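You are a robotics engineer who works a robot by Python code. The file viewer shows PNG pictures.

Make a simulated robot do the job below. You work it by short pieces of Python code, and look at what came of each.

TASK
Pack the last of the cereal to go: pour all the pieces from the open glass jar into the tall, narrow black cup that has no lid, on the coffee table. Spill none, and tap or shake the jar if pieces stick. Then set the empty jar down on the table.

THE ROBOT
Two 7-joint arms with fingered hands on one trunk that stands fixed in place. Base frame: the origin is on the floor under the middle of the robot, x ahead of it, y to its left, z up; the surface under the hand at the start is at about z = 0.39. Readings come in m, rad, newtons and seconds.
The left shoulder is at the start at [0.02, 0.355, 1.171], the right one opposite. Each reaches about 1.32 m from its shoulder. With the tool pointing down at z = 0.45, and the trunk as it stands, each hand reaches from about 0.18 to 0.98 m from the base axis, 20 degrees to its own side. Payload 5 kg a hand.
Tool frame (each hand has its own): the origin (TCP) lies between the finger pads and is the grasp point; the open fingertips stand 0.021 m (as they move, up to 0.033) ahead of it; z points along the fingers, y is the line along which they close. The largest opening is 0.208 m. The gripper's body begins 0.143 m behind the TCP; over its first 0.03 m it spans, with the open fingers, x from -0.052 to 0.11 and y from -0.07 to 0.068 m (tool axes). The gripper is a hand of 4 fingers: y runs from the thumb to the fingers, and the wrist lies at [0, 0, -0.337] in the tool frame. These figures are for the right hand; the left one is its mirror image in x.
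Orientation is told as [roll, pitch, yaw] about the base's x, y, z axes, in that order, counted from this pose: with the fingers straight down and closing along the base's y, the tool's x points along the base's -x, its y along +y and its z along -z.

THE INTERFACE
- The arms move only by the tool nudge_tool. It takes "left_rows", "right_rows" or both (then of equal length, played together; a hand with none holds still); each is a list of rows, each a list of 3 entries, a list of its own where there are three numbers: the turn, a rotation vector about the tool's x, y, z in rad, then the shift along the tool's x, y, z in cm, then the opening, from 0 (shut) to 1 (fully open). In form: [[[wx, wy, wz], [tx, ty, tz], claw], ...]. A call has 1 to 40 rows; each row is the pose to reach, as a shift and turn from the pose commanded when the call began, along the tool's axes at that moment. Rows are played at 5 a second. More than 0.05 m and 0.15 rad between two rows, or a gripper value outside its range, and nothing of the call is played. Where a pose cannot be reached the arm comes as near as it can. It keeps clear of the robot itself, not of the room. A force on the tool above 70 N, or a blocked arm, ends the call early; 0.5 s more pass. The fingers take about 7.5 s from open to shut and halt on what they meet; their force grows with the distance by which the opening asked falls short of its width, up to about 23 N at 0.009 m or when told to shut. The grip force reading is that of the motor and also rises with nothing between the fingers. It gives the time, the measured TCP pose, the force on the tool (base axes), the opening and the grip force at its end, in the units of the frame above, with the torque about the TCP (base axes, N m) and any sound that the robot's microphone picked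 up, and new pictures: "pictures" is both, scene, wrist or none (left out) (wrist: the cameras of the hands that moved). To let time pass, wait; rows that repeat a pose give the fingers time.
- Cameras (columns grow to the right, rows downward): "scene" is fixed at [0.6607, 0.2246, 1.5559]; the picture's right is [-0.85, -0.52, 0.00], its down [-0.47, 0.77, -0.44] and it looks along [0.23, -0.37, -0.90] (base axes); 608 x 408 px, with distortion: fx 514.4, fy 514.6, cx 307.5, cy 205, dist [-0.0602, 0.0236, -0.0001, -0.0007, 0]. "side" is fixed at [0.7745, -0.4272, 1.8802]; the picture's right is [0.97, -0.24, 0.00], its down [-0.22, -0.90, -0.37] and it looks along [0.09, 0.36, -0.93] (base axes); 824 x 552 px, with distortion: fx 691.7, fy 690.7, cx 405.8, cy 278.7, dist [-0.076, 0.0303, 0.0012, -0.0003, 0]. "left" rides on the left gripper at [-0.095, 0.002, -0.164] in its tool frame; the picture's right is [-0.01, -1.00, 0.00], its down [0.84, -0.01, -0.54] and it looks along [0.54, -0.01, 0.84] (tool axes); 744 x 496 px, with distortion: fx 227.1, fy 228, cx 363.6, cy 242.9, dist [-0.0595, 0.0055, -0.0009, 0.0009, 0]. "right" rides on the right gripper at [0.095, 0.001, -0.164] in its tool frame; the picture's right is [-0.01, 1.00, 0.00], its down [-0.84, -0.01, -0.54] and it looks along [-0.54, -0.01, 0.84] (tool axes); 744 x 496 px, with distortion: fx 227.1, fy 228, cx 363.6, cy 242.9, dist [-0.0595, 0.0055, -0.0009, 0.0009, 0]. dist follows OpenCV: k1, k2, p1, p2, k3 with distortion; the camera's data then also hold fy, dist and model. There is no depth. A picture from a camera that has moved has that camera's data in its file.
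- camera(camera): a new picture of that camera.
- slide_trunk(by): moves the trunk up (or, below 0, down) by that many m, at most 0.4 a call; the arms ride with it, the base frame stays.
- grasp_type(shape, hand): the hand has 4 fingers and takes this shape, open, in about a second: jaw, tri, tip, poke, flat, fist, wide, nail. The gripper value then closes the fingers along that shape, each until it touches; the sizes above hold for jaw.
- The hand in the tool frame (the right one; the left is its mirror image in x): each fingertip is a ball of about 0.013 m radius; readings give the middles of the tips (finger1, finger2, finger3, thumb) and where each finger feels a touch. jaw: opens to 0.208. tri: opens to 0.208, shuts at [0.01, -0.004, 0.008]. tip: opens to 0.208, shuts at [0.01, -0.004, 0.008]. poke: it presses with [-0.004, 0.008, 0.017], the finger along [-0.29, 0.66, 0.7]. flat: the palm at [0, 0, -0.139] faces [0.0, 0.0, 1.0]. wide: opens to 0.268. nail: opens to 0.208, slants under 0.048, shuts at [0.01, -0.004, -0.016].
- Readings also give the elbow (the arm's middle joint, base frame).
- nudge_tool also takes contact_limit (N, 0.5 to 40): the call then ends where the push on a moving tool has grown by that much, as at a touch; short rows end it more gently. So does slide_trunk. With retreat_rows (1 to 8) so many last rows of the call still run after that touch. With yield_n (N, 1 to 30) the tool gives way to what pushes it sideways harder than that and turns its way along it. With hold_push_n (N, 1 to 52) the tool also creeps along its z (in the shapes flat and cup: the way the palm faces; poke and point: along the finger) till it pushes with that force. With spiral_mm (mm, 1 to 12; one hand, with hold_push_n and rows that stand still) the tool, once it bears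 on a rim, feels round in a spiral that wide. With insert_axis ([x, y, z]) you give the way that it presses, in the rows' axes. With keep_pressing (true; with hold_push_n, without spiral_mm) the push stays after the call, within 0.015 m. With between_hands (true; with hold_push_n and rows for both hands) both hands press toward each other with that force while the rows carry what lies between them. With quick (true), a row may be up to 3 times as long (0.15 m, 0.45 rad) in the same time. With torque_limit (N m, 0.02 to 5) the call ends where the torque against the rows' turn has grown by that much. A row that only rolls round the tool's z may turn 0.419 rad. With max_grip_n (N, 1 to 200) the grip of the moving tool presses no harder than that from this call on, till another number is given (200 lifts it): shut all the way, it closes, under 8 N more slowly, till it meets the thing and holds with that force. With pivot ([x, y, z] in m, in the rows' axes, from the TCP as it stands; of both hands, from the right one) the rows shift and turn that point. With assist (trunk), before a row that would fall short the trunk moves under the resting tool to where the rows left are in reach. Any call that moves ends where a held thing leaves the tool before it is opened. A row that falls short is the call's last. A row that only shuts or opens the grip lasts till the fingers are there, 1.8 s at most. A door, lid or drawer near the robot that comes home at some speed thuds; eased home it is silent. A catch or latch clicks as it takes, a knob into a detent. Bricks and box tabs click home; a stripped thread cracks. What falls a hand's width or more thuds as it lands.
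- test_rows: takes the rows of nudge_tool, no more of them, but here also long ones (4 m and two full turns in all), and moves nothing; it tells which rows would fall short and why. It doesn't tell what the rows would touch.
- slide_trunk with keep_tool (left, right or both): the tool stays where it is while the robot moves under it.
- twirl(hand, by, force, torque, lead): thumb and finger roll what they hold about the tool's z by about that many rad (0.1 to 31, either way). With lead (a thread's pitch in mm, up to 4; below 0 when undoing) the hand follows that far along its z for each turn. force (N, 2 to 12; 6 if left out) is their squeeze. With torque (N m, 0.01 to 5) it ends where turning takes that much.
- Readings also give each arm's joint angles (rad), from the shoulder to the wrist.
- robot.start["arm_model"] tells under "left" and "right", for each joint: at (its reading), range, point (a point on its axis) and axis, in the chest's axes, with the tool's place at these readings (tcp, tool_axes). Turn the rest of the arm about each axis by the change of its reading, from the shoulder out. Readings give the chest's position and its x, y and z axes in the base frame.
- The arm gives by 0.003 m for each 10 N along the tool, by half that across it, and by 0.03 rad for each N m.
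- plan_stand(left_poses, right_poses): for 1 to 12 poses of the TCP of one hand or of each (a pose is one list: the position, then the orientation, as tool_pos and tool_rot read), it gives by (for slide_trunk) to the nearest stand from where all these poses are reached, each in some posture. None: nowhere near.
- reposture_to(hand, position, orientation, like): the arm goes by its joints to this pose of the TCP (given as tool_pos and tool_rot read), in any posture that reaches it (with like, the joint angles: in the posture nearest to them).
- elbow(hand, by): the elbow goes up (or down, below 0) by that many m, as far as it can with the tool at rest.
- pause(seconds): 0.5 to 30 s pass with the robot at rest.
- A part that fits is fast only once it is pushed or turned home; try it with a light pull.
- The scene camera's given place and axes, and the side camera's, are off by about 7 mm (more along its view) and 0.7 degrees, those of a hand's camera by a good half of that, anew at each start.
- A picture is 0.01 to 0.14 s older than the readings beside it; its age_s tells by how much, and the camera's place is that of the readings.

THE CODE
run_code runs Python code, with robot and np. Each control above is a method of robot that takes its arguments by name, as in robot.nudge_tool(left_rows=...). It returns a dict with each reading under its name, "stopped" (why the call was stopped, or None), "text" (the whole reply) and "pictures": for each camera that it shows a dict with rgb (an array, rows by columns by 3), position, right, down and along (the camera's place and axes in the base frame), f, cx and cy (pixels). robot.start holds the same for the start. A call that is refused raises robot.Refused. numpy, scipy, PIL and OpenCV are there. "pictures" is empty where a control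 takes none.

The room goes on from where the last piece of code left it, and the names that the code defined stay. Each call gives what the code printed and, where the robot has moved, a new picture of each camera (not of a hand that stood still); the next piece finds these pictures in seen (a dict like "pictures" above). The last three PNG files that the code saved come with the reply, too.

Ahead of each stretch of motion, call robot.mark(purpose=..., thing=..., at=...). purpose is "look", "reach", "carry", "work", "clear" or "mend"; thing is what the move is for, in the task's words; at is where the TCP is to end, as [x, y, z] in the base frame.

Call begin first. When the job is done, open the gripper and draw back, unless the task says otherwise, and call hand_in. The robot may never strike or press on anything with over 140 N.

Request:
begin()

```text
The code runs in /workdir/runs/start0.
time: 0.0
left_tool_pos: [0.7235, 0.2861, 0.9194]
left_tool_rot: [-0.001, -0.001, -0.002]
left_ft_force: [0.5, 0.2, -0.4]
left_moment: [-0.01, -0.03, 0.04]
left_width: 0.2078
left_grasp_force: 0.0
left_shape: jaw
left_fingertips: [[-0.0291, 0.1171, 0.0079], [0.0284, 0.1175, 0.0077], [0.0288, -0.117, 0.0081], [-0.0293, -0.1177, 0.0079]]
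left_joint angles: [1.511, 0.682, -1.318, 1.674, -1.595, 1.789, -0.588]
left_elbow: [0.4372, 0.6465, 1.16]
right_tool_pos: [0.6211, -0.2635, 0.896]
right_tool_rot: [-0.001, 0.0, -0.002]
right_ft_force: [-0.5, -0.3, -0.3]
right_moment: [-0.01, -0.02, 0.0]
right_width: 0.2082
right_grasp_force: 0.0
right_shape: jaw
right_fingertips: [[0.0288, 0.1154, 0.0092], [-0.0285, 0.1159, 0.0087], [-0.0288, -0.1157, 0.0084], [0.0291, -0.1166, 0.0076]]
right_joint angles: [1.744, 0.771, -1.653, 1.953, -1.443, 1.559, 2.747]
right_elbow: [0.4067, -0.6838, 1.2355]
trunk travel left (down, up): [-0.549, 0.072]
chest position: [-0.0007, 0.0007, 1.172]
chest axes: [[1.0, 0.0, -0.0016], [0.0, 1.0, 0.0], [0.0016, 0.0, 1.0]]
at 0 s; pictures: scene, right, left, side
```

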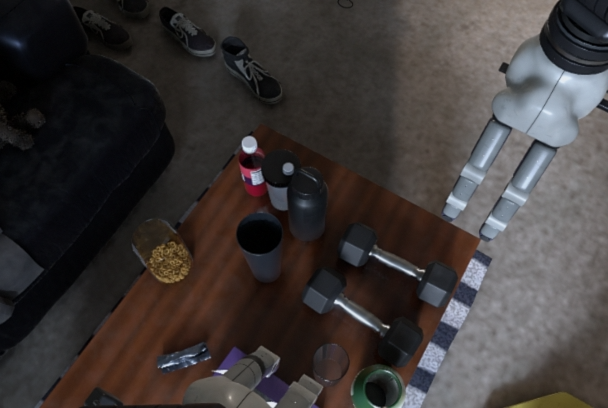

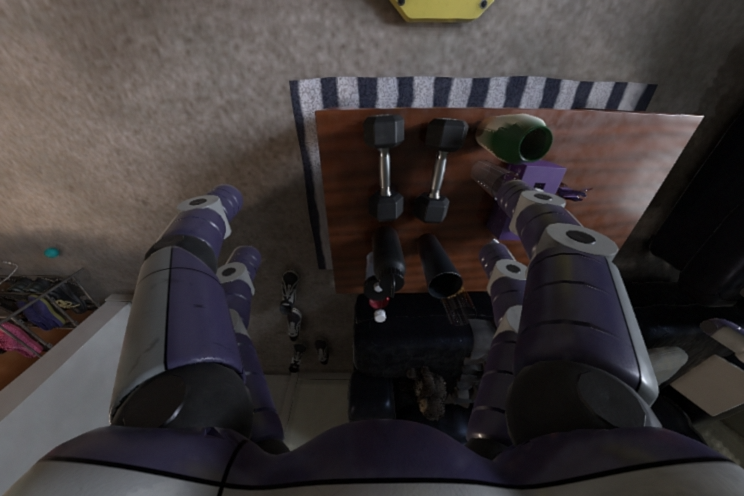

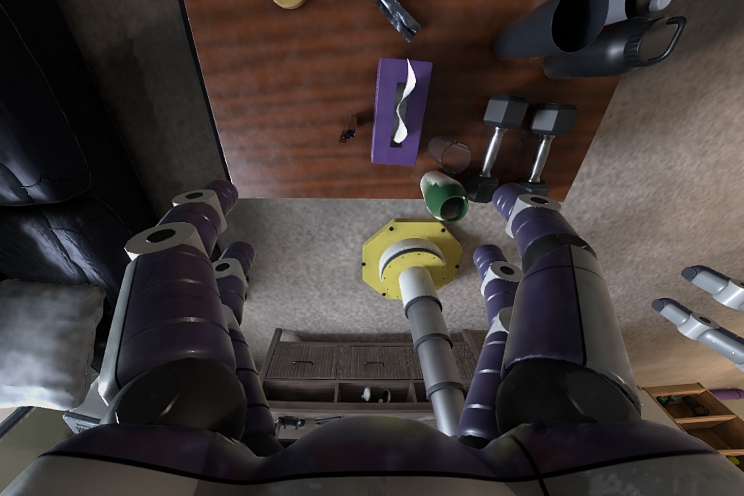

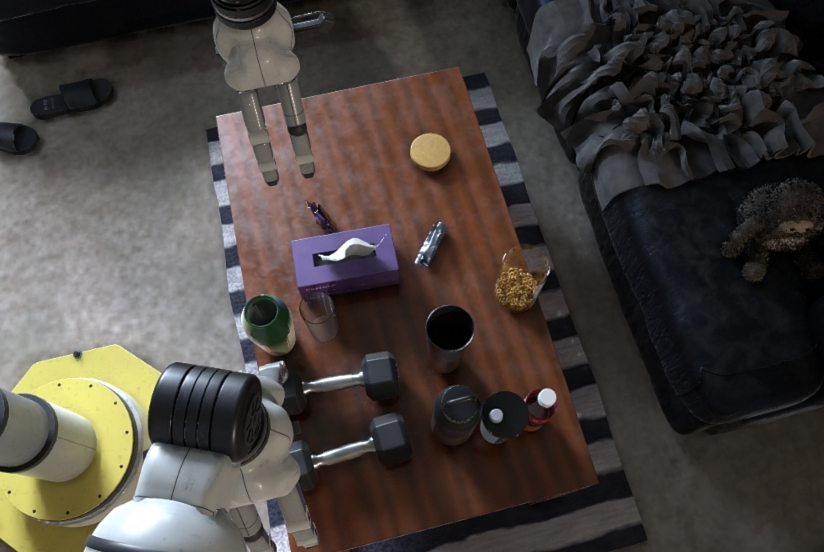

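```python
import cv2, json
from PIL import Image
S=robot.start
print(S.keys())
for k,v in S['pictures'].items():
    print(k,{a:b for a,b in v.items() if a!='rgb'})
print(S['arm_model'])
def crop(p,box,s,name):
    im=Image.fromarray(p['rgb']).crop(box); im=im.resize((im.width*s,im.height*s),Image.BICUBIC); im.save(name)
P0=S['pictures']
crop(P0['side'],(400,220,600,460),5,'a.png')
crop(P0['scene'],(110,120,350,310),5,'b.png')
crop(P0['right'],(350,210,510,340),7,'c.png')
```

```text
dict_keys(['stopped', 'text', 'time', 'left_tool_pos', 'left_tool_rot', 'left_ft_force', 'left_moment', 'left_width', 'left_grasp_force', 'left_shape', 'left_fingertips', 'left_joint angles', 'left_elbow', 'right_tool_pos', 'right_tool_rot', 'right_ft_force', 'right_moment', 'right_width', 'right_grasp_force', 'right_shape', 'right_fingertips', 'right_joint angles', 'right_elbow', 'trunk travel left (down, up)', 'chest position', 'chest axes', 'pictures', 'arm_model'])
scene {'position': array([0.6607, 0.2246, 1.5559]), 'right': array([-0.8533, -0.5215,  0.    ]), 'down': array([-0.4689,  0.7673, -0.4374]), 'along': array([ 0.2281, -0.3732, -0.8993]), 'f': 514.4, 'cx': 307.5, 'cy': 205.0, 'fy': 514.6, 'dist': array([-0.0602,  0.0236, -0.0001, -0.0007,  0.    ]), 'model': 'radial', 'age_s': 0.085}
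right {'position': array([ 0.5273, -0.2635,  1.061 ]), 'right': array([0.016 , 0.9999, 0.0017]), 'down': array([ 0.8419, -0.0144,  0.5393]), 'along': array([ 0.5393, -0.0072, -0.842 ]), 'f': 227.1, 'cx': 363.6, 'cy': 242.9, 'fy': 228.0, 'dist': array([-0.0595,  0.0055, -0.0009,  0.0009,  0.    ]), 'model': 'radial', 'age_s': 0.045}
left {'position': array([0.8192, 0.289 , 1.0831]), 'right': array([ 0.0148, -0.9999,  0.0016]), 'down': array([-0.8422, -0.0116,  0.5391]), 'along': array([-0.539 , -0.0093, -0.8423]), 'f': 227.1, 'cx': 363.6, 'cy': 242.9, 'fy': 228.0, 'dist': array([-0.0595,  0.0055, -0.0009,  0.0009,  0.    ]), 'model': 'radial', 'age_s': 0.051}
side {'position': array([ 0.7745, -0.4272,  1.8802]), 'right': array([ 0.9718, -0.236 ,  0.    ]), 'down': array([-0.2194, -0.9034, -0.3685]), 'along': array([ 0.087 ,  0.3581, -0.9296]), 'f': 691.7, 'cx': 405.8, 'cy': 278.7, 'fy': 690.7, 'dist': array([-0.076 ,  0.0303,  0.0012, -0.0003,  0.    ]), 'model': 'radial', 'age_s': 0.106}
{'left': {'at': [1.51215, 0.68225, -1.31842, 1.67429, -1.59506, 1.78826, -0.58748], 'range': [[-1.15192, 2.96706], [-0.40143, 2.56563], [-2.56563, 2.56563], [0.03491, 2.51327], [-2.86234, 2.86234], [-2.00713, 2.00713], [-3.00197, 3.00197]], 'point': [[0.02, 0.2686, 0.0], [0.02, 0.3553, 0.0], [0.1385, 0.4517, -0.007], [0.4381, 0.6487, -0.0152], [0.5505, 0.5468, 0.0166], [0.7235, 0.2869, 0.086], [0.7236, 0.2869, 0.031]], 'axis': [[0.0, -1.0, 0.0], [0.0586, 0.0, 0.9983], [-0.7748, -0.6306, 0.0455], [0.1005, -0.1938, -0.9759], [-0.5409, 0.8126, -0.2171], [0.8324, 0.5542, 0.0005], [-0.0011, 0.0008, 1.0]], 'slides': [False, False, False, False, False, False, False], 'tcp': [0.7239, 0.2866, -0.2511], 'tool_axes': [[-1.0, 0.0001, -0.0011], [0.0001, 1.0, -0.0008], [0.0011, -0.0008, -1.0]]}, 'right':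 {'at': [1.74289, 0.77091, -1.65352, 1.95302, -1.44356, 1.55928, 2.74715], 'range': [[-1.15192, 2.96706], [-0.40143, 2.56563], [-2.56563, 2.56563], [0.03491, 2.51327], [-2.86234, 2.86234], [-2.00713, 2.00713], [-3.00197, 3.00197]], 'point': [[0.02, -0.2686, 0.0], [0.02, -0.3553, 0.0], [0.1281, -0.4619, 0.0188], [0.4061, -0.6839, 0.064], [0.498, -0.559, 0.0671], [0.621, -0.2637, 0.0636], [0.621, -0.2637, 0.0086]], 'axis': [[0.0, -1.0, 0.0], [0.1712, 0.0, -0.9852], [0.7067, -0.6968, 0.1228], [-0.1139, 0.0592, 0.9917], [0.3843, 0.9231, -0.011], [-0.9232, 0.3843, -0.0011], [0.0012, 0.0001, -1.0]], 'slides': [False, False, False, False, False, False, False], 'tcp': [0.6214, -0.2637, -0.2736], 'tool_axes': [[-1.0, 0.0, -0.0012], [0.0, 1.0, 0.0001], [0.0012, 0.0001, -1.0]]}}
at 0 s; pictures: a.png, b.png, c.png
```

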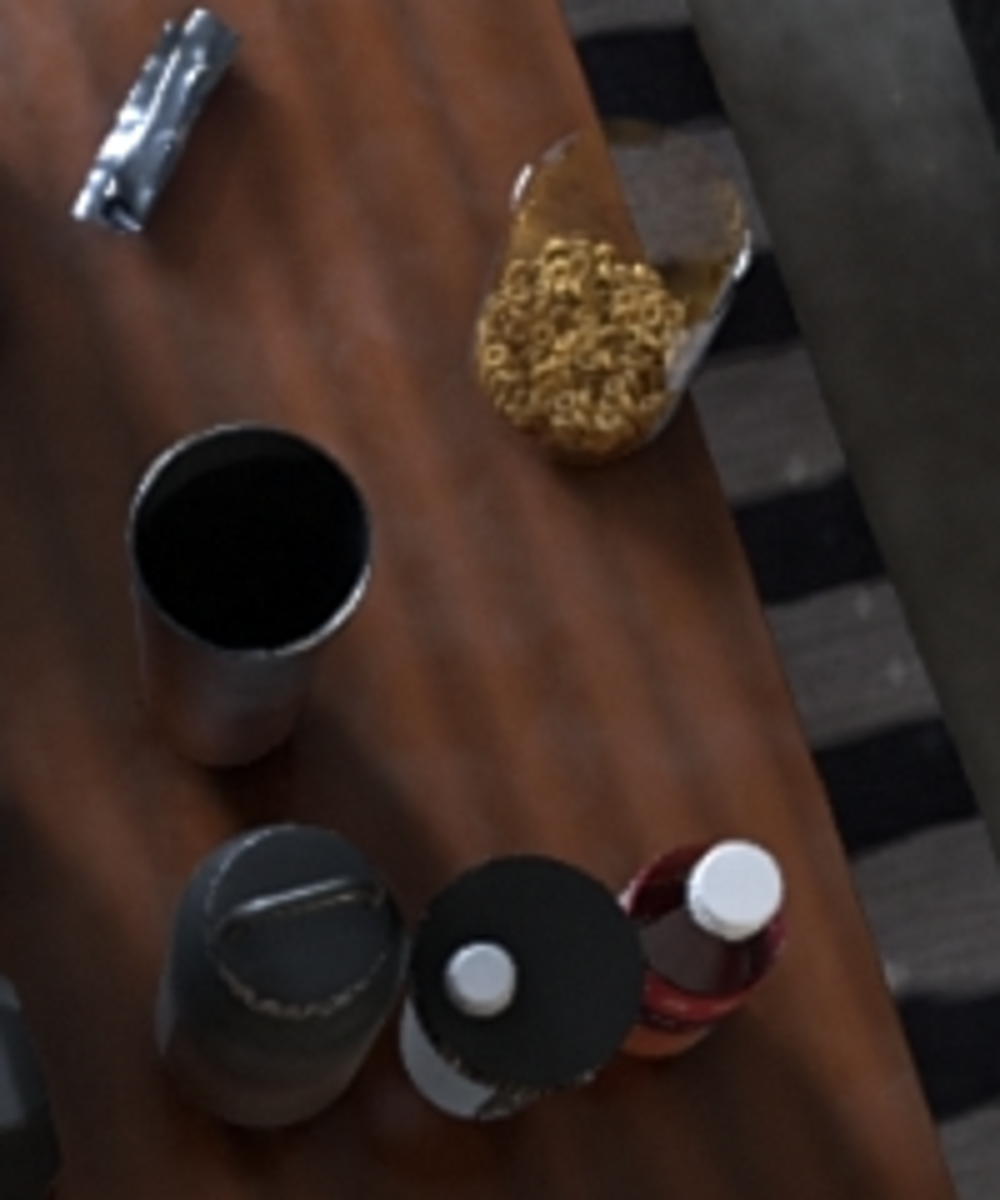

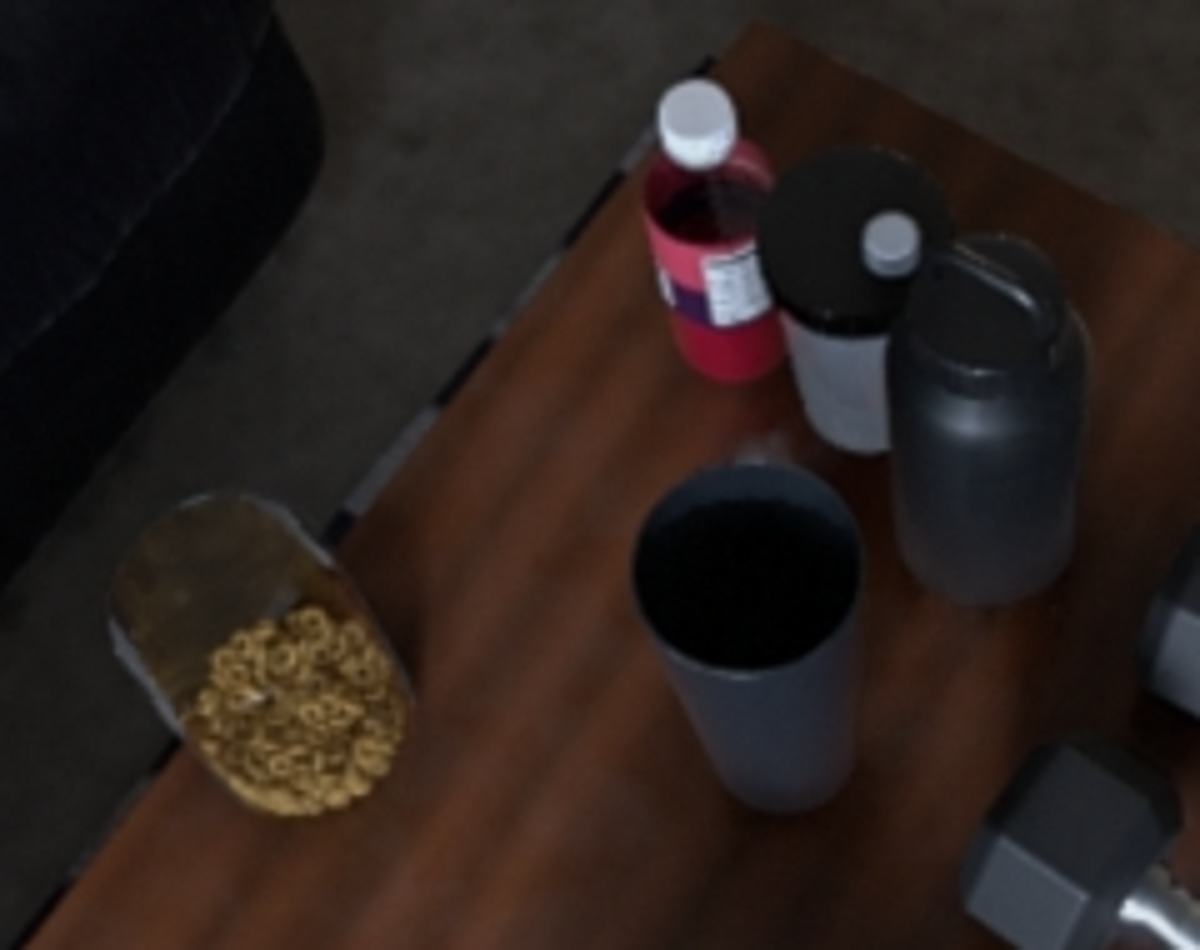

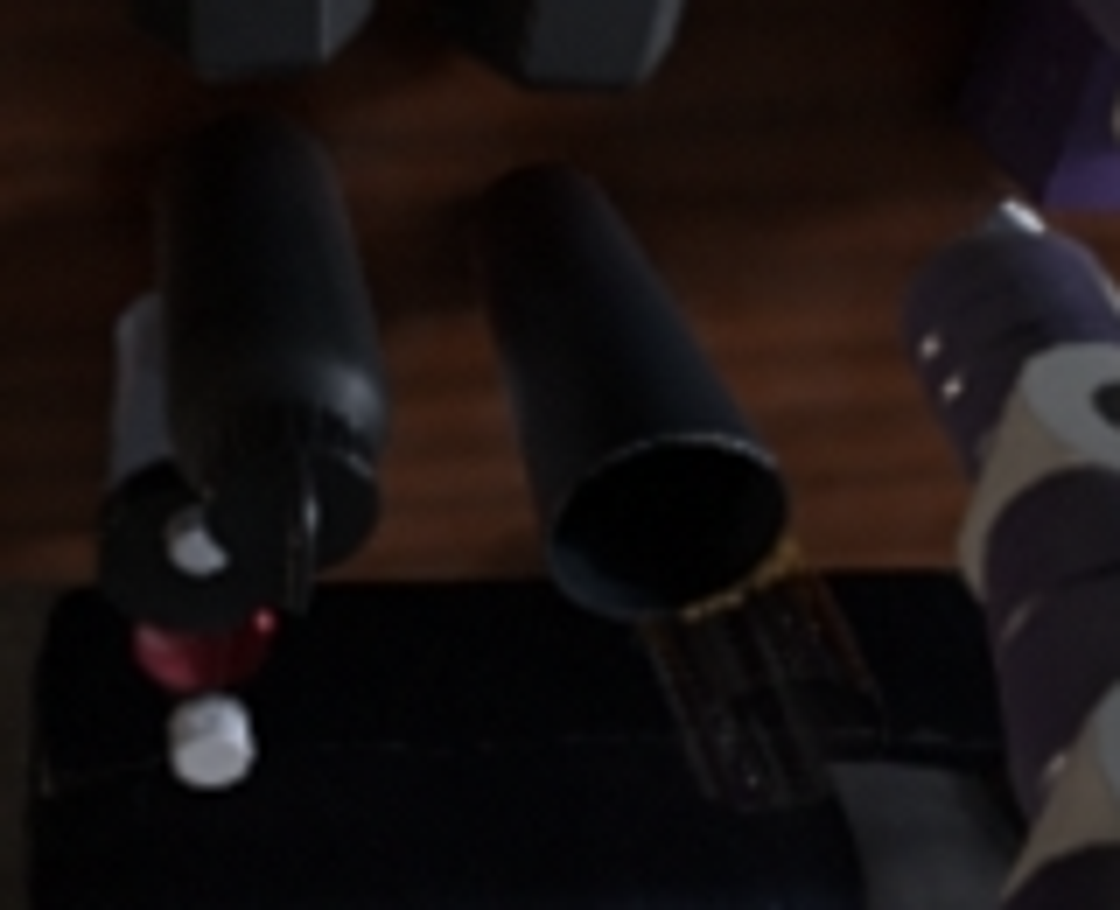

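```python
def K(p): return np.array([[p['f'],0,p['cx']],[0,p.get('fy',p['f']),p['cy']],[0,0,1.]])
def Rc(p): return np.array([p['right'],p['down'],p['along']])
def ray(p,uv):
    n=cv2.undistortPointsIter(np.array([[uv]],float),K(p),np.array(p['dist'],float),None,None,(3,100,1e-9))[0,0]
    d=Rc(p).T@np.array([n[0],n[1],1]); return np.array(p['position']),d/np.linalg.norm(d)
def proj(p,X):
    X=np.atleast_2d(X).astype(float); Xc=(X-p['position'])@Rc(p).T
    return cv2.projectPoints(Xc,np.zeros(3),np.zeros(3),K(p),np.array(p['dist'],float))[0][:,0]
def onz(p,uv,z):
    o,d=ray(p,uv); return o+d*(z-o[2])/d[2]
def tri(*obs):
    A=np.zeros((3,3));b=np.zeros(3);rs=[]
    for p,uv in obs:
        o,d=ray(p,uv);M=np.eye(3)-np.outer(d,d);A+=M;b+=M@o;rs.append((o,M))
    X=np.linalg.solve(A,b); return X,[round(float(np.linalg.norm(M@(X-o))),4) for o,M in rs]
def avg(cam,n=8):
    acc=0
    for i in range(n):
        p=robot.camera(camera=cam)['pictures'][cam]; acc=acc+p['rgb'].astype(float)
    p=dict(p); p['rgbf']=acc/n; p['rgb']=(acc/n).round().astype(np.uint8); return p
def crop(p,box,s,name,gam=1.0,curves=None):
    a=p.get('rgbf',p['rgb']).astype(np.float32)[box[1]:box[3],box[0]:box[2]]
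    a=cv2.resize(a,None,fx=s,fy=s,interpolation=cv2.INTER_CUBIC).clip(0,255)
    a=(255*(a/255)**gam).astype(np.uint8).copy()
    if curves:
        for c,col in curves:
            uv=(proj(p,c)-np.array(box[:2])+0.5)*s-0.5
            for q in uv:
                if np.all(np.abs(q)<1e4): cv2.circle(a,(int(round(q[0])),int(round(q[1]))),1,col,-1)
    Image.fromarray(a).save(name)
def unc(box,s,xy): return (np.array(xy,float)+0.5)/s-0.5+np.array(box[:2])
A0={c:avg(c) for c in ['scene','side','left','right']}
np.set_printoptions(precision=4,suppress=True)
print('corner far right',tri((A0['scene'],(261,124)),(A0['side'],(598,484)),(A0['right'],(335,292))))
print('corner near right',tri((A0['scene'],(481,239)),(A0['right'],(316,111)),(A0['left'],(564,201))))
print('corner near left',tri((A0['side'],(216,116)),(A0['right'],(703,115))))
print('red cap',tri((A0['scene'],(249,143)),(A0['side'],(547,397)),(A0['right'],(380,316))))
print('cup rim',tri((A0['scene'],(259,233.5)),(A0['side'],(450,327.5)),(A0['right'],(445,285))))
print('jar rim',tri((A0['scene'],(154,238)),(A0['side'],(526,264))))
print('jar cer',tri((A0['scene'],(170,261)),(A0['side'],(516,287))))
crop(A0['side'],(480,230,570,325),11,'a.png',0.7)
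crop(A0['scene'],(120,205,210,295),11,'b.png',0.6)
crop(A0['right'],(410,220,490,340),9,'c.png',0.45)
```

```text
corner far right (array([ 1.1923, -0.3961,  0.3936]), [0.0047, 0.0033, 0.0067])
corner near right (array([ 0.5494, -0.3905,  0.3979]), [0.0082, 0.0051, 0.0056])
corner near left (array([0.5432, 0.6983, 0.398 ]), [0.0024, 0.0024])
red cap (array([ 1.0909, -0.2275,  0.6024]), [0.0052, 0.0037, 0.007])
cup rim (array([ 0.9474, -0.0579,  0.6208]), [0.0025, 0.0034, 0.0045])
jar rim (array([1.1423, 0.0481, 0.5752]), [0.0018, 0.0018])
jar cer (array([1.1416, 0.0492, 0.4396]), [0.0024, 0.0024])
at 0 s; pictures: a.png, b.png, c.png
```

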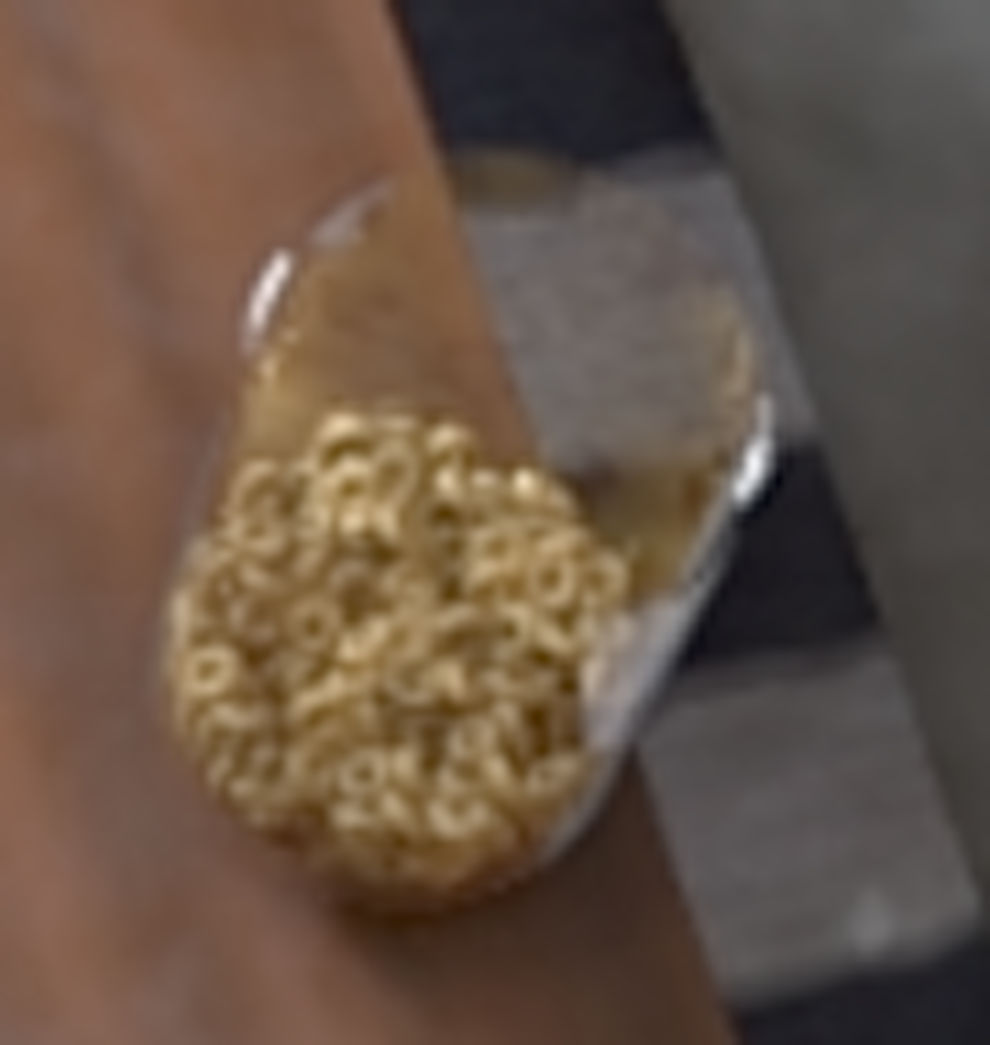

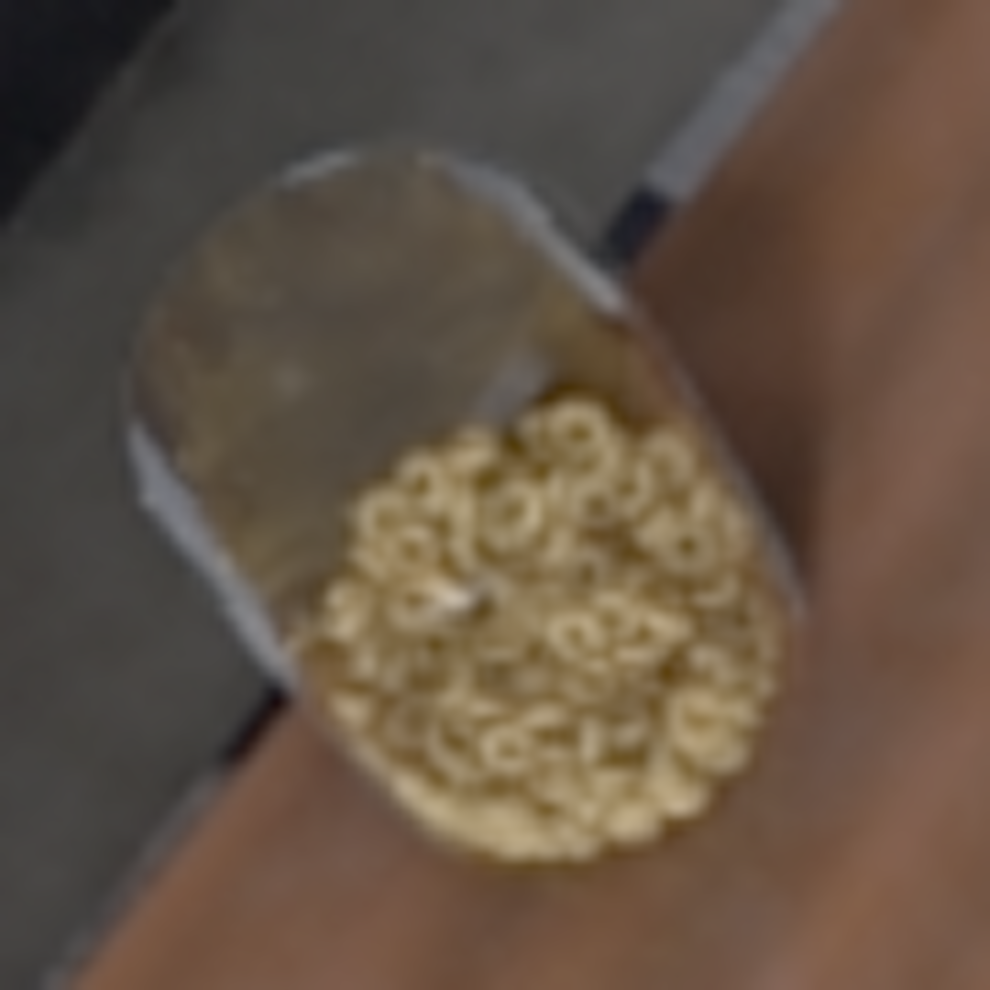

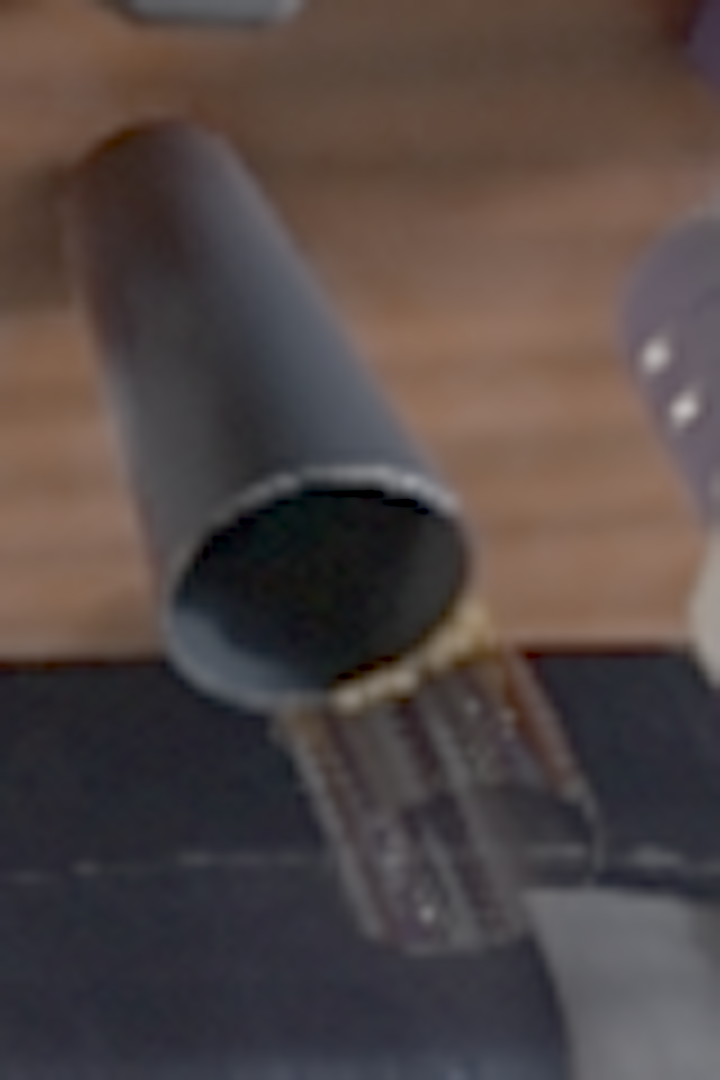

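```python
crop(A0['side'],(180,40,640,552),3,'a.png',0.7)
crop(A0['scene'],(40,100,520,408),3,'b.png',0.6)
crop(A0['right'],(280,0,720,350),3,'c.png',0.55)
```

```text
at 0 s; pictures: a.png, b.png, c.png
```

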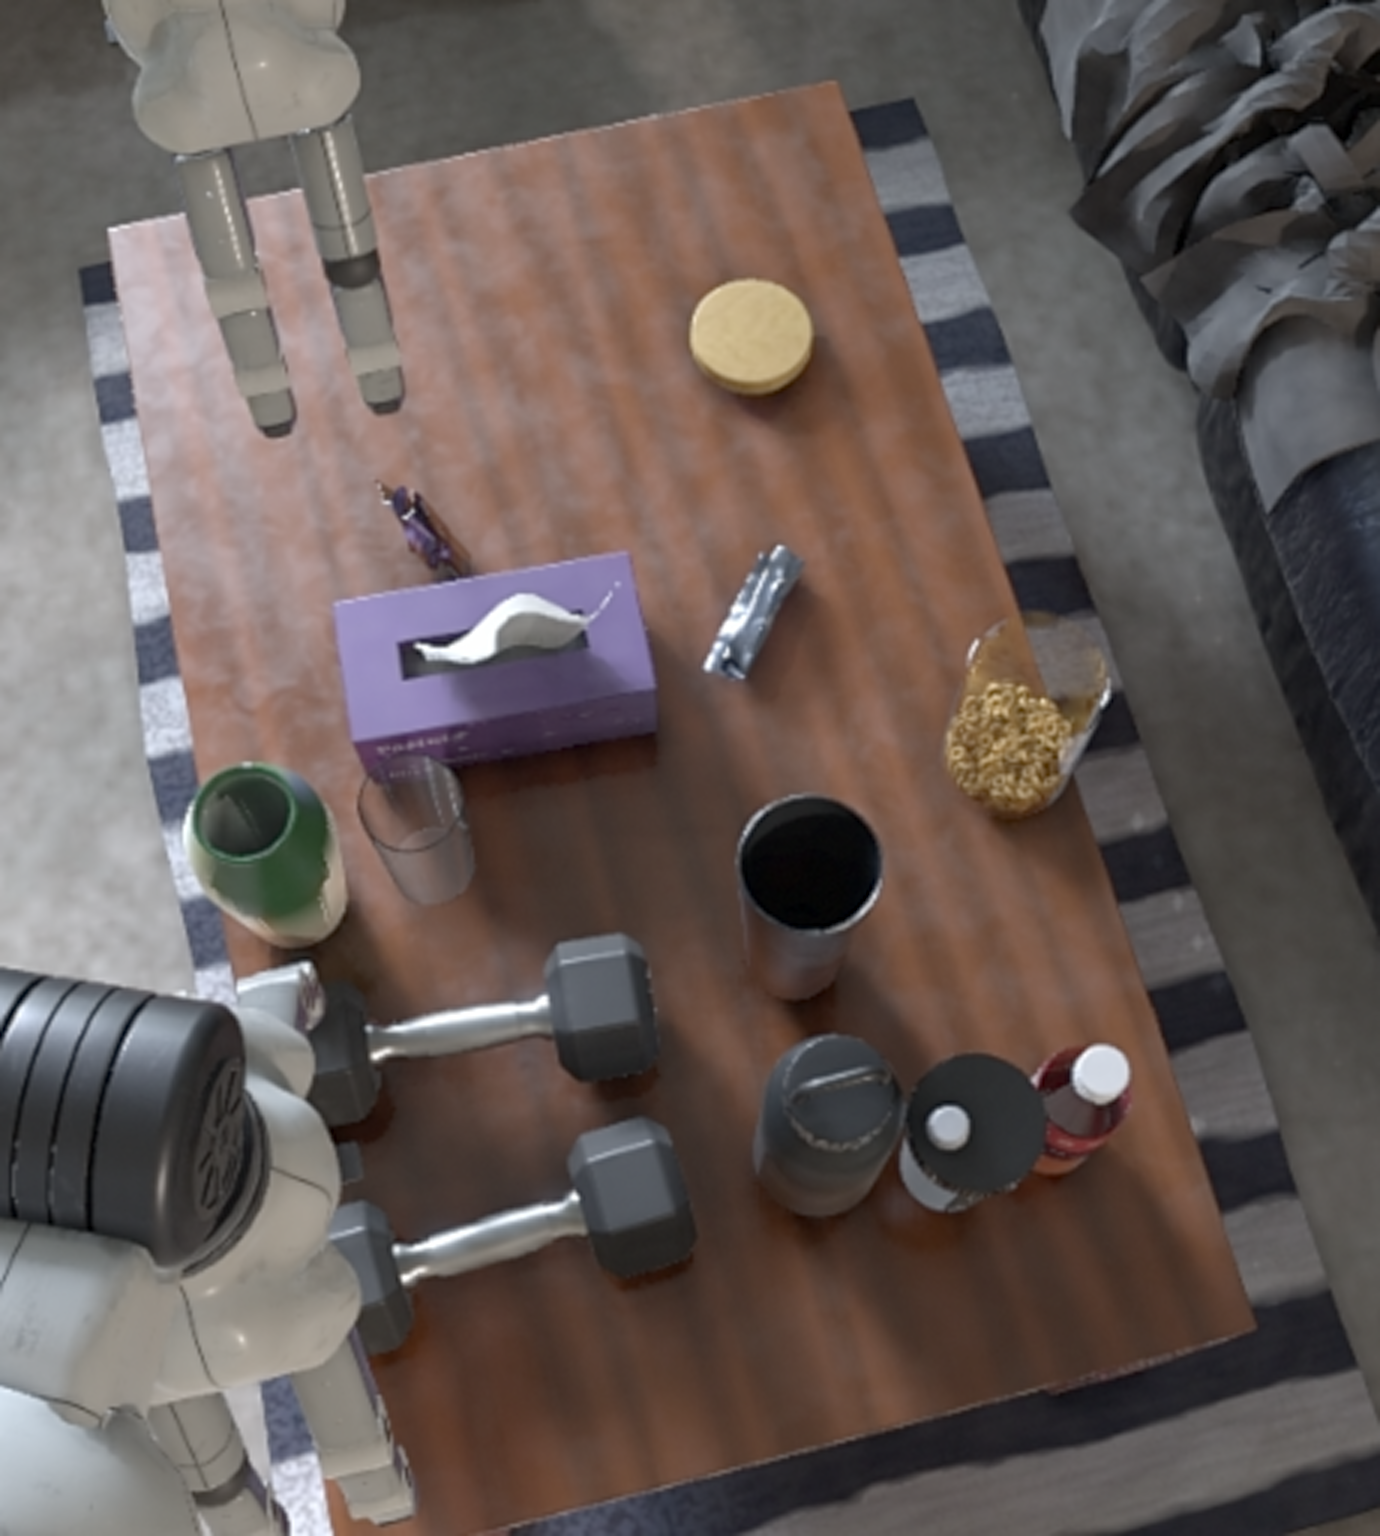

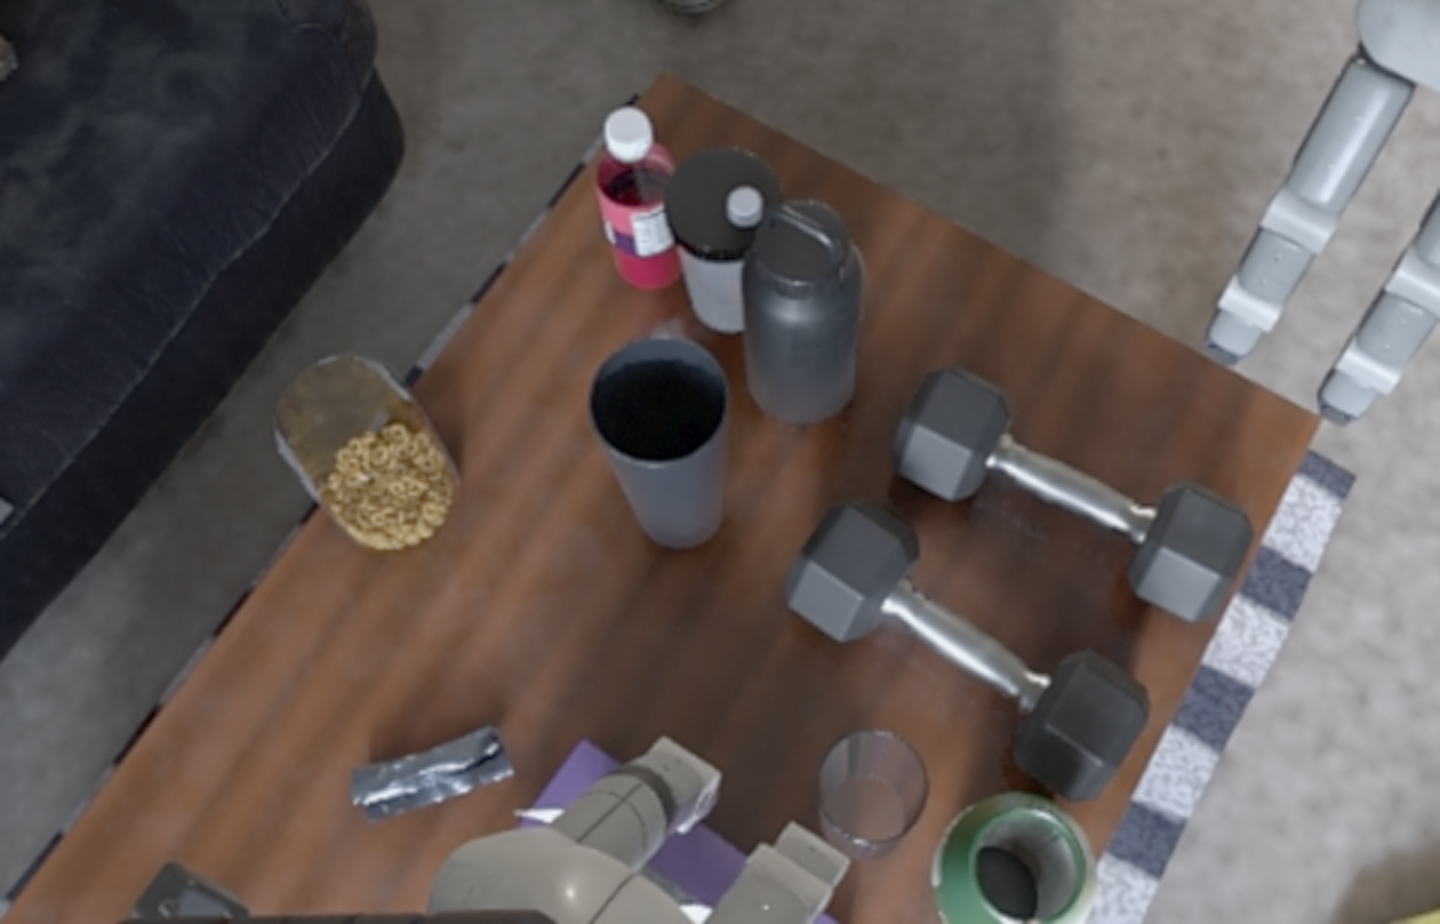

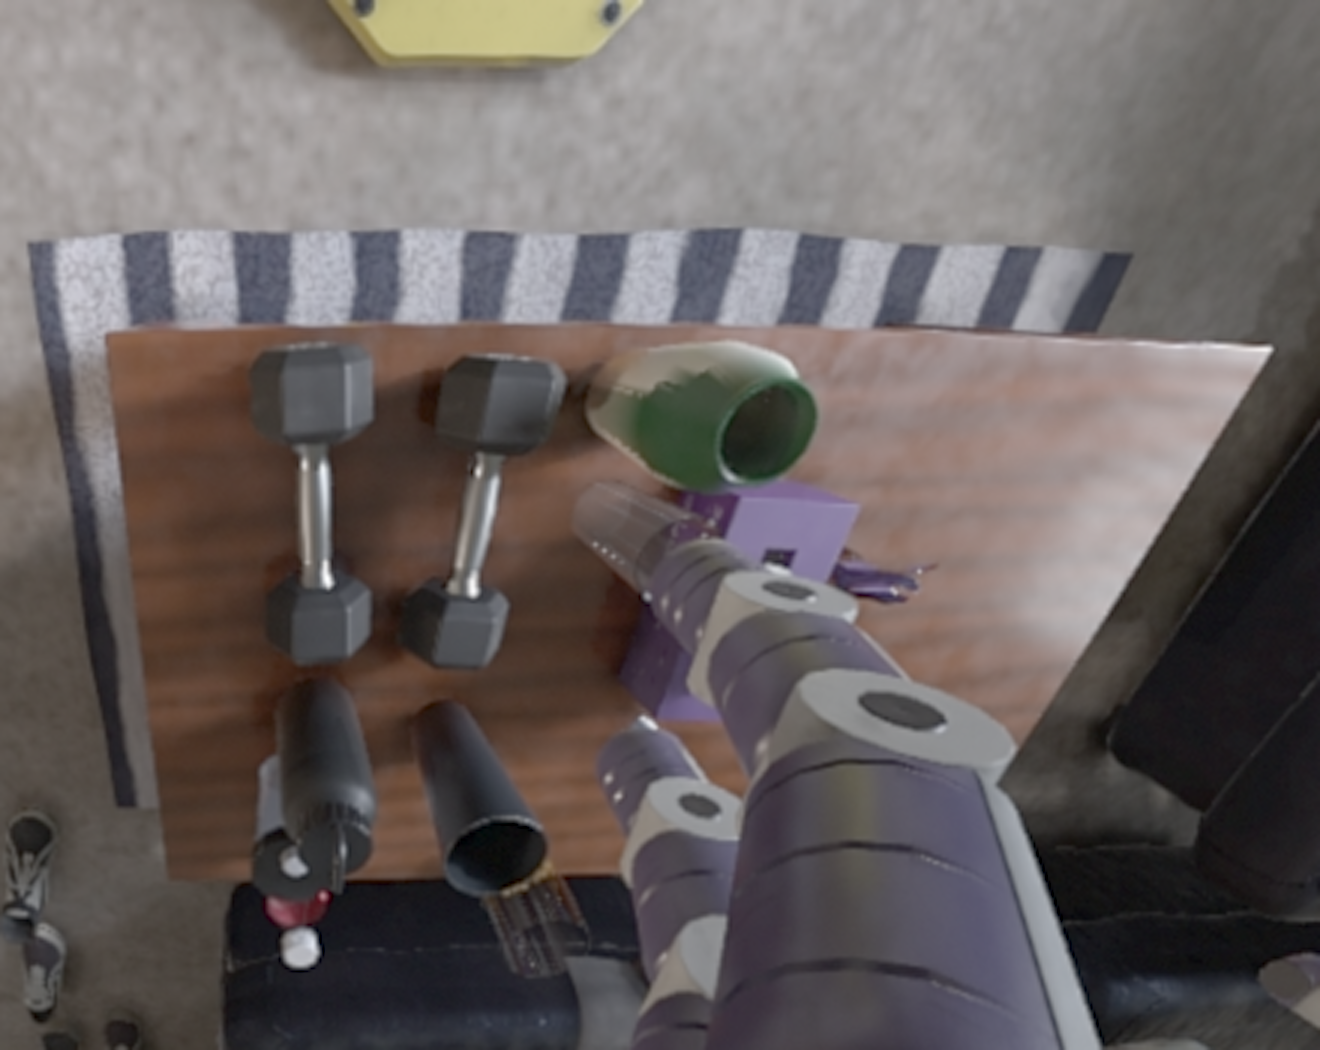

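```python
crop(A0['left'],(170,0,744,330),3,'a.png',0.65)
```

```text
at 0 s; pictures: a.png
```

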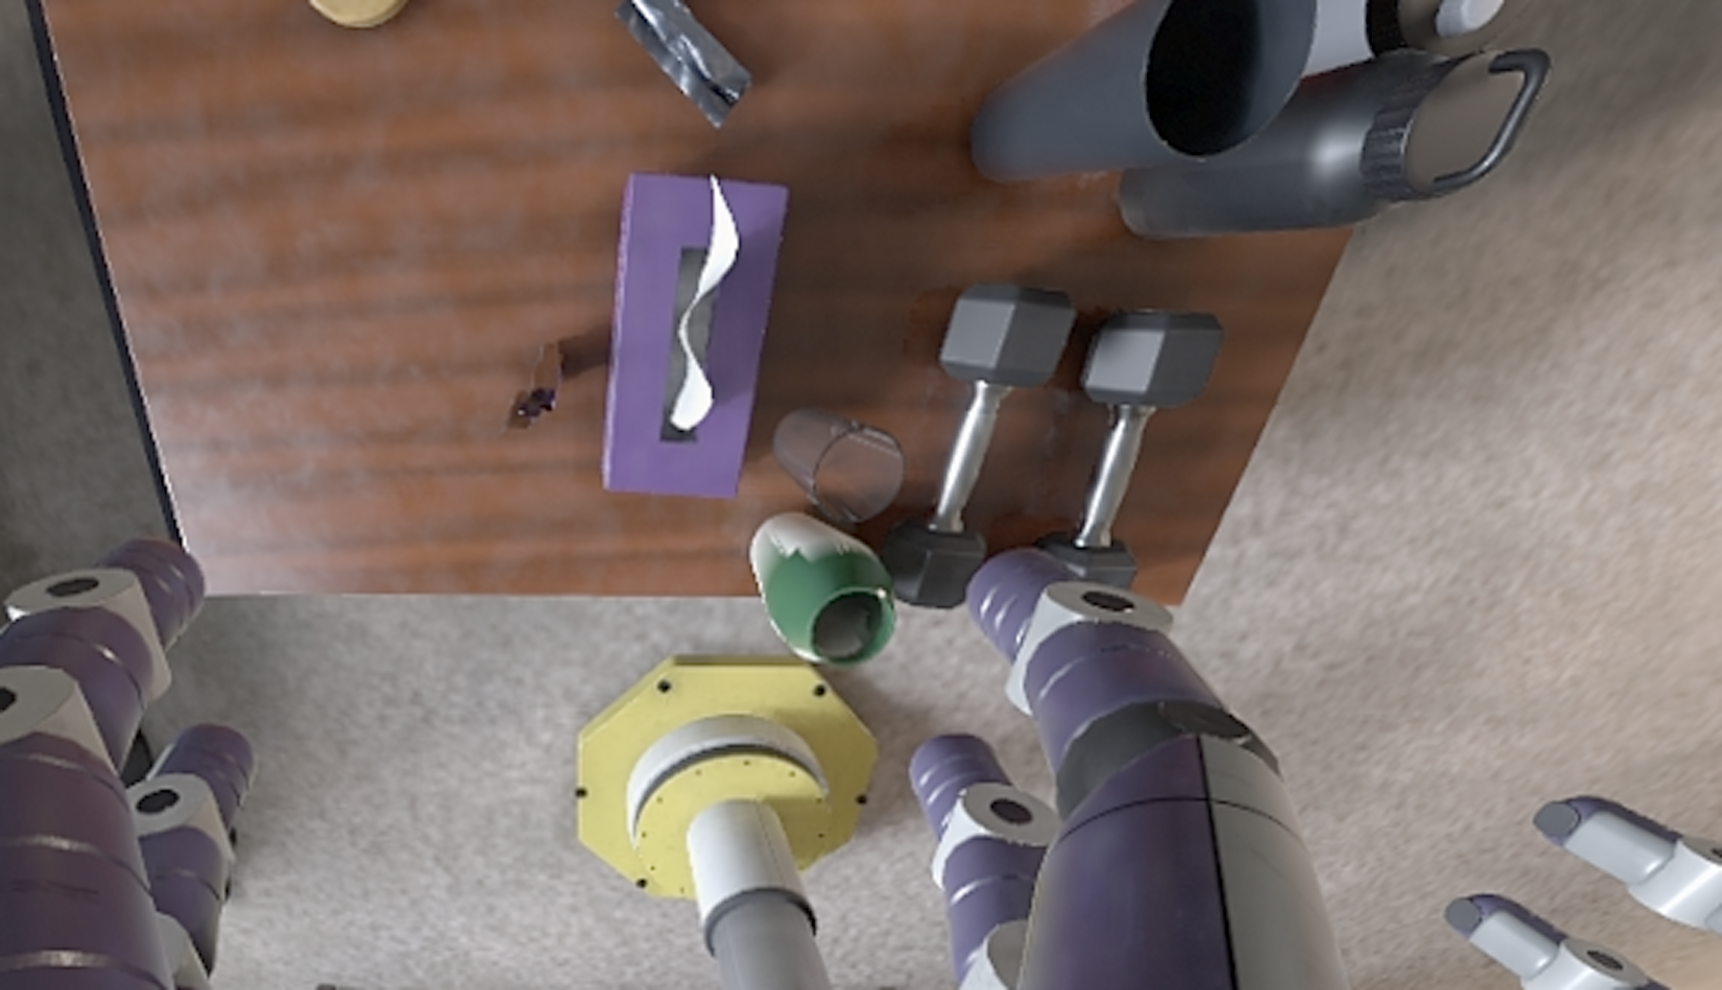

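```python
from scipy.optimize import least_squares
from scipy.spatial.transform import Rotation as Rot
bx={'side':(180,40),'scene':(40,100),'right':(280,0),'left':(170,0)}
L={
'FR':{'side':(1255,1328),'scene':(664,70),'right':(167,878)},
'NR':{'scene':(1323,417),'right':(107,333),'left':(1181,604)},
'NL':{'side':(108,229),'right':(1273,346)},
'redcap':{'side':(1102,1071),'scene':(628,130),'right':(300,950)},
'shcap':{'side':(948,1126),'scene':(745,203),'right':(294,864)},
'boxFR':{'side':(656,685),'scene':(584,739),'left':(788,186)},
'boxFL':{'side':(628,551),'left':(632,173)},
'boxNL':{'side':(334,603),'left':(607,489),'right':(859,505)},
'boxNR':{'side':(356,742),'left':(736,498),'right':(738,499)},
'vase':{'side':(245,812),'scene':(1033,868),'right':(768,431),'left':(853,626)},
'glass':{'side':(411,803),'scene':(873,788),'left':(858,474)},
'wrap':{'side':(703,669),'scene':(514,773),'left':(718,128)},
'rugNL':{'side':(79,268),'right':(1133,254)},
'rugNR':{'scene':(1357,477),'right':(27,243)},
'slotNL':{'side':(399,643),'left':(660,441)},
}
L={k:{c:unc(bx[c],3,xy) for c,xy in v.items()} for k,v in L.items()}
cup_pts={'side':[unc(bx['side'],3,q) for q in [(738,861),(882,865),(808,795),(812,933),(758,815),(860,814),(760,911),(862,912)]],
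 'scene':[unc(bx['scene'],3,q) for q in [(590,402),(729,398),(662,336),(657,464),(610,357),(709,354),(610,446),(708,444)]],
 'right':[unc((410,220),9,q) for q in [(163,625),(473,552),(350,467),(280,712),(230,508),(440,492),(190,682)]],
 'left':[unc(bx['left'],3,q) for q in [(1144,90),(1200,159),(1316,20),(1172,0),(1290,100),(1160,140)]]}
cams=['scene','side','left','right']
def adj(p,x):
    q=dict(p); R=Rot.from_rotvec(x[3:6]).as_matrix()
    # correction in camera axes
    C=Rc(p); U,_,Vt=np.linalg.svd(C); C=U@Vt
    q['position']=np.array(p['position'])+C.T@x[:3]
    C2=R@C; q['right'],q['down'],q['along']=C2; return q
names=list(L)
X0=np.array([tri(*[(A0[c],uv) for c,uv in L[k].items()])[0] for k in names])
def res(x):
    r=[];Q={}
    for i,c in enumerate(cams):
        d=x[6*i:6*i+6];Q[c]=adj(A0[c],d); f=1 if i<2 else 0.55
        r+=list(d[:3]/(np.array([.004,.004,.006])*f))+list(d[3:]/(0.007*f))
    X=x[24:24+3*len(names)].reshape(-1,3)
    for k,Xk in zip(names,X):
        for c,uv in L[k].items(): r+=list((proj(Q[c],Xk)[0]-uv)/0.5)
    cx,cy,cz,cr=x[-4:]
    for c,ps in cup_pts.items():
        for uv in ps:
            w=onz(Q[c],uv,cz); r.append((np.hypot(w[0]-cx,w[1]-cy)-cr)/0.001)
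    r+=[(X[0,2]-X[1,2])/.001,(X[0,2]-X[2,2])/.001,(X[0,2]-0.39)/.004,(X[12,2]-.005)/.005,(X[13,2]-.005)/.005]
    return np.array(r)
sol=least_squares(res,np.r_[np.zeros(24),X0.ravel(),.947,-.058,.62,.045],x_scale=0.01)
x=sol.x; CAL={c:x[6*i:6*i+6] for i,c in enumerate(cams)}
print(sol.cost,len(sol.fun),CAL)
for k,Xk in zip(names,x[24:-4].reshape(-1,3)): print(k,Xk)
print('cup',x[-4:]); print(np.sqrt(np.diag(np.linalg.inv(sol.jac.T@sol.jac)))[-4:])
B0={c:adj(A0[c],CAL[c]) for c in cams}
cup=x[-4:].copy()
def circ(c,r,n=72,ax=None):
    t=np.linspace(0,2*np.pi,n,endpoint=False); P=np.c_[r*np.cos(t),r*np.sin(t),0*t]
    if ax is not None: P=P@ax.T
    return P+np.array(c)
jp={'side':[unc((480,230),11,q) for q in [(248,330),(280,255),(385,180),(480,148),(770,410),(755,490)]],
'scene':[unc((120,205),11,q) for q in [(127,420),(145,500),(285,182),(355,150),(450,155),(545,205),(145,325),(455,600)]],
'right':[unc((410,220),9,q) for q in [(603,840),(440,952),(370,940),(520,935)]]}
def rj(x):
    return [np.hypot(*(onz(B0[c],uv,x[2])[:2]-x[:2]))-x[3] for c in jp for uv in jp[c]]
s=least_squares(rj,[1.14,.05,.57,.047]); jar=s.x; print('jar',jar,s.fun)
cv=[(circ(jar[:3],jar[3]),(255,0,0)),(circ([jar[0],jar[1],.392],jar[3]),(0,255,0)),(circ(cup[:3],cup[3]),(0,255,255))]
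crop(B0['side'],(480,230,570,325),11,'a.png',0.7,cv)
crop(B0['scene'],(120,205,210,295),11,'b.png',0.6,cv)
crop(B0['right'],(410,220,490,340),9,'c.png',0.45,cv)
```

```text
24.7513721447326 140 {'scene': array([-0.0014,  0.0011,  0.0025,  0.0049,  0.0041,  0.0026]), 'side': array([-0.0016,  0.0006,  0.0014, -0.0014,  0.0003,  0.0001]), 'left': array([-0.0005,  0.0012, -0.0009,  0.0012,  0.0007, -0.0025]), 'right': array([-0.0009,  0.0007,  0.0018, -0.0015,  0.002 ,  0.0012])}
FR [ 1.1946 -0.3921  0.3914]
NR [ 0.549  -0.3914  0.3917]
NL [0.5416 0.705  0.3915]
redcap [ 1.094  -0.2252  0.5962]
shcap [ 0.9957 -0.231   0.5711]
boxFR [0.8937 0.1413 0.4828]
boxFL [0.899  0.2537 0.48  ]
boxNL [0.6767 0.2646 0.4773]
boxNR [0.6724 0.1509 0.4779]
vase [0.6004 0.0722 0.5939]
glass [0.7062 0.0729 0.5399]
wrap [0.941  0.1815 0.3964]
rugNL [0.4448 0.9565 0.0046]
rugNR [ 0.4523 -0.5548  0.0034]
slotNL [0.7172 0.2212 0.4778]
cup [ 0.9489 -0.0557  0.6172  0.0462]
[0.0022 0.002  0.0022 0.0002]
jar [1.1463 0.056  0.5581 0.0487] [ 0.0015  0.0012 -0.0012  0.0007  0.0006  0.0011 -0.0007 -0.0009 -0.0003
  0.0014 -0.0003 -0.0024 -0.0003 -0.0012  0.0006 -0.0007  0.0008 -0.0001]
at 0 s; pictures: a.png, b.png, c.png
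```

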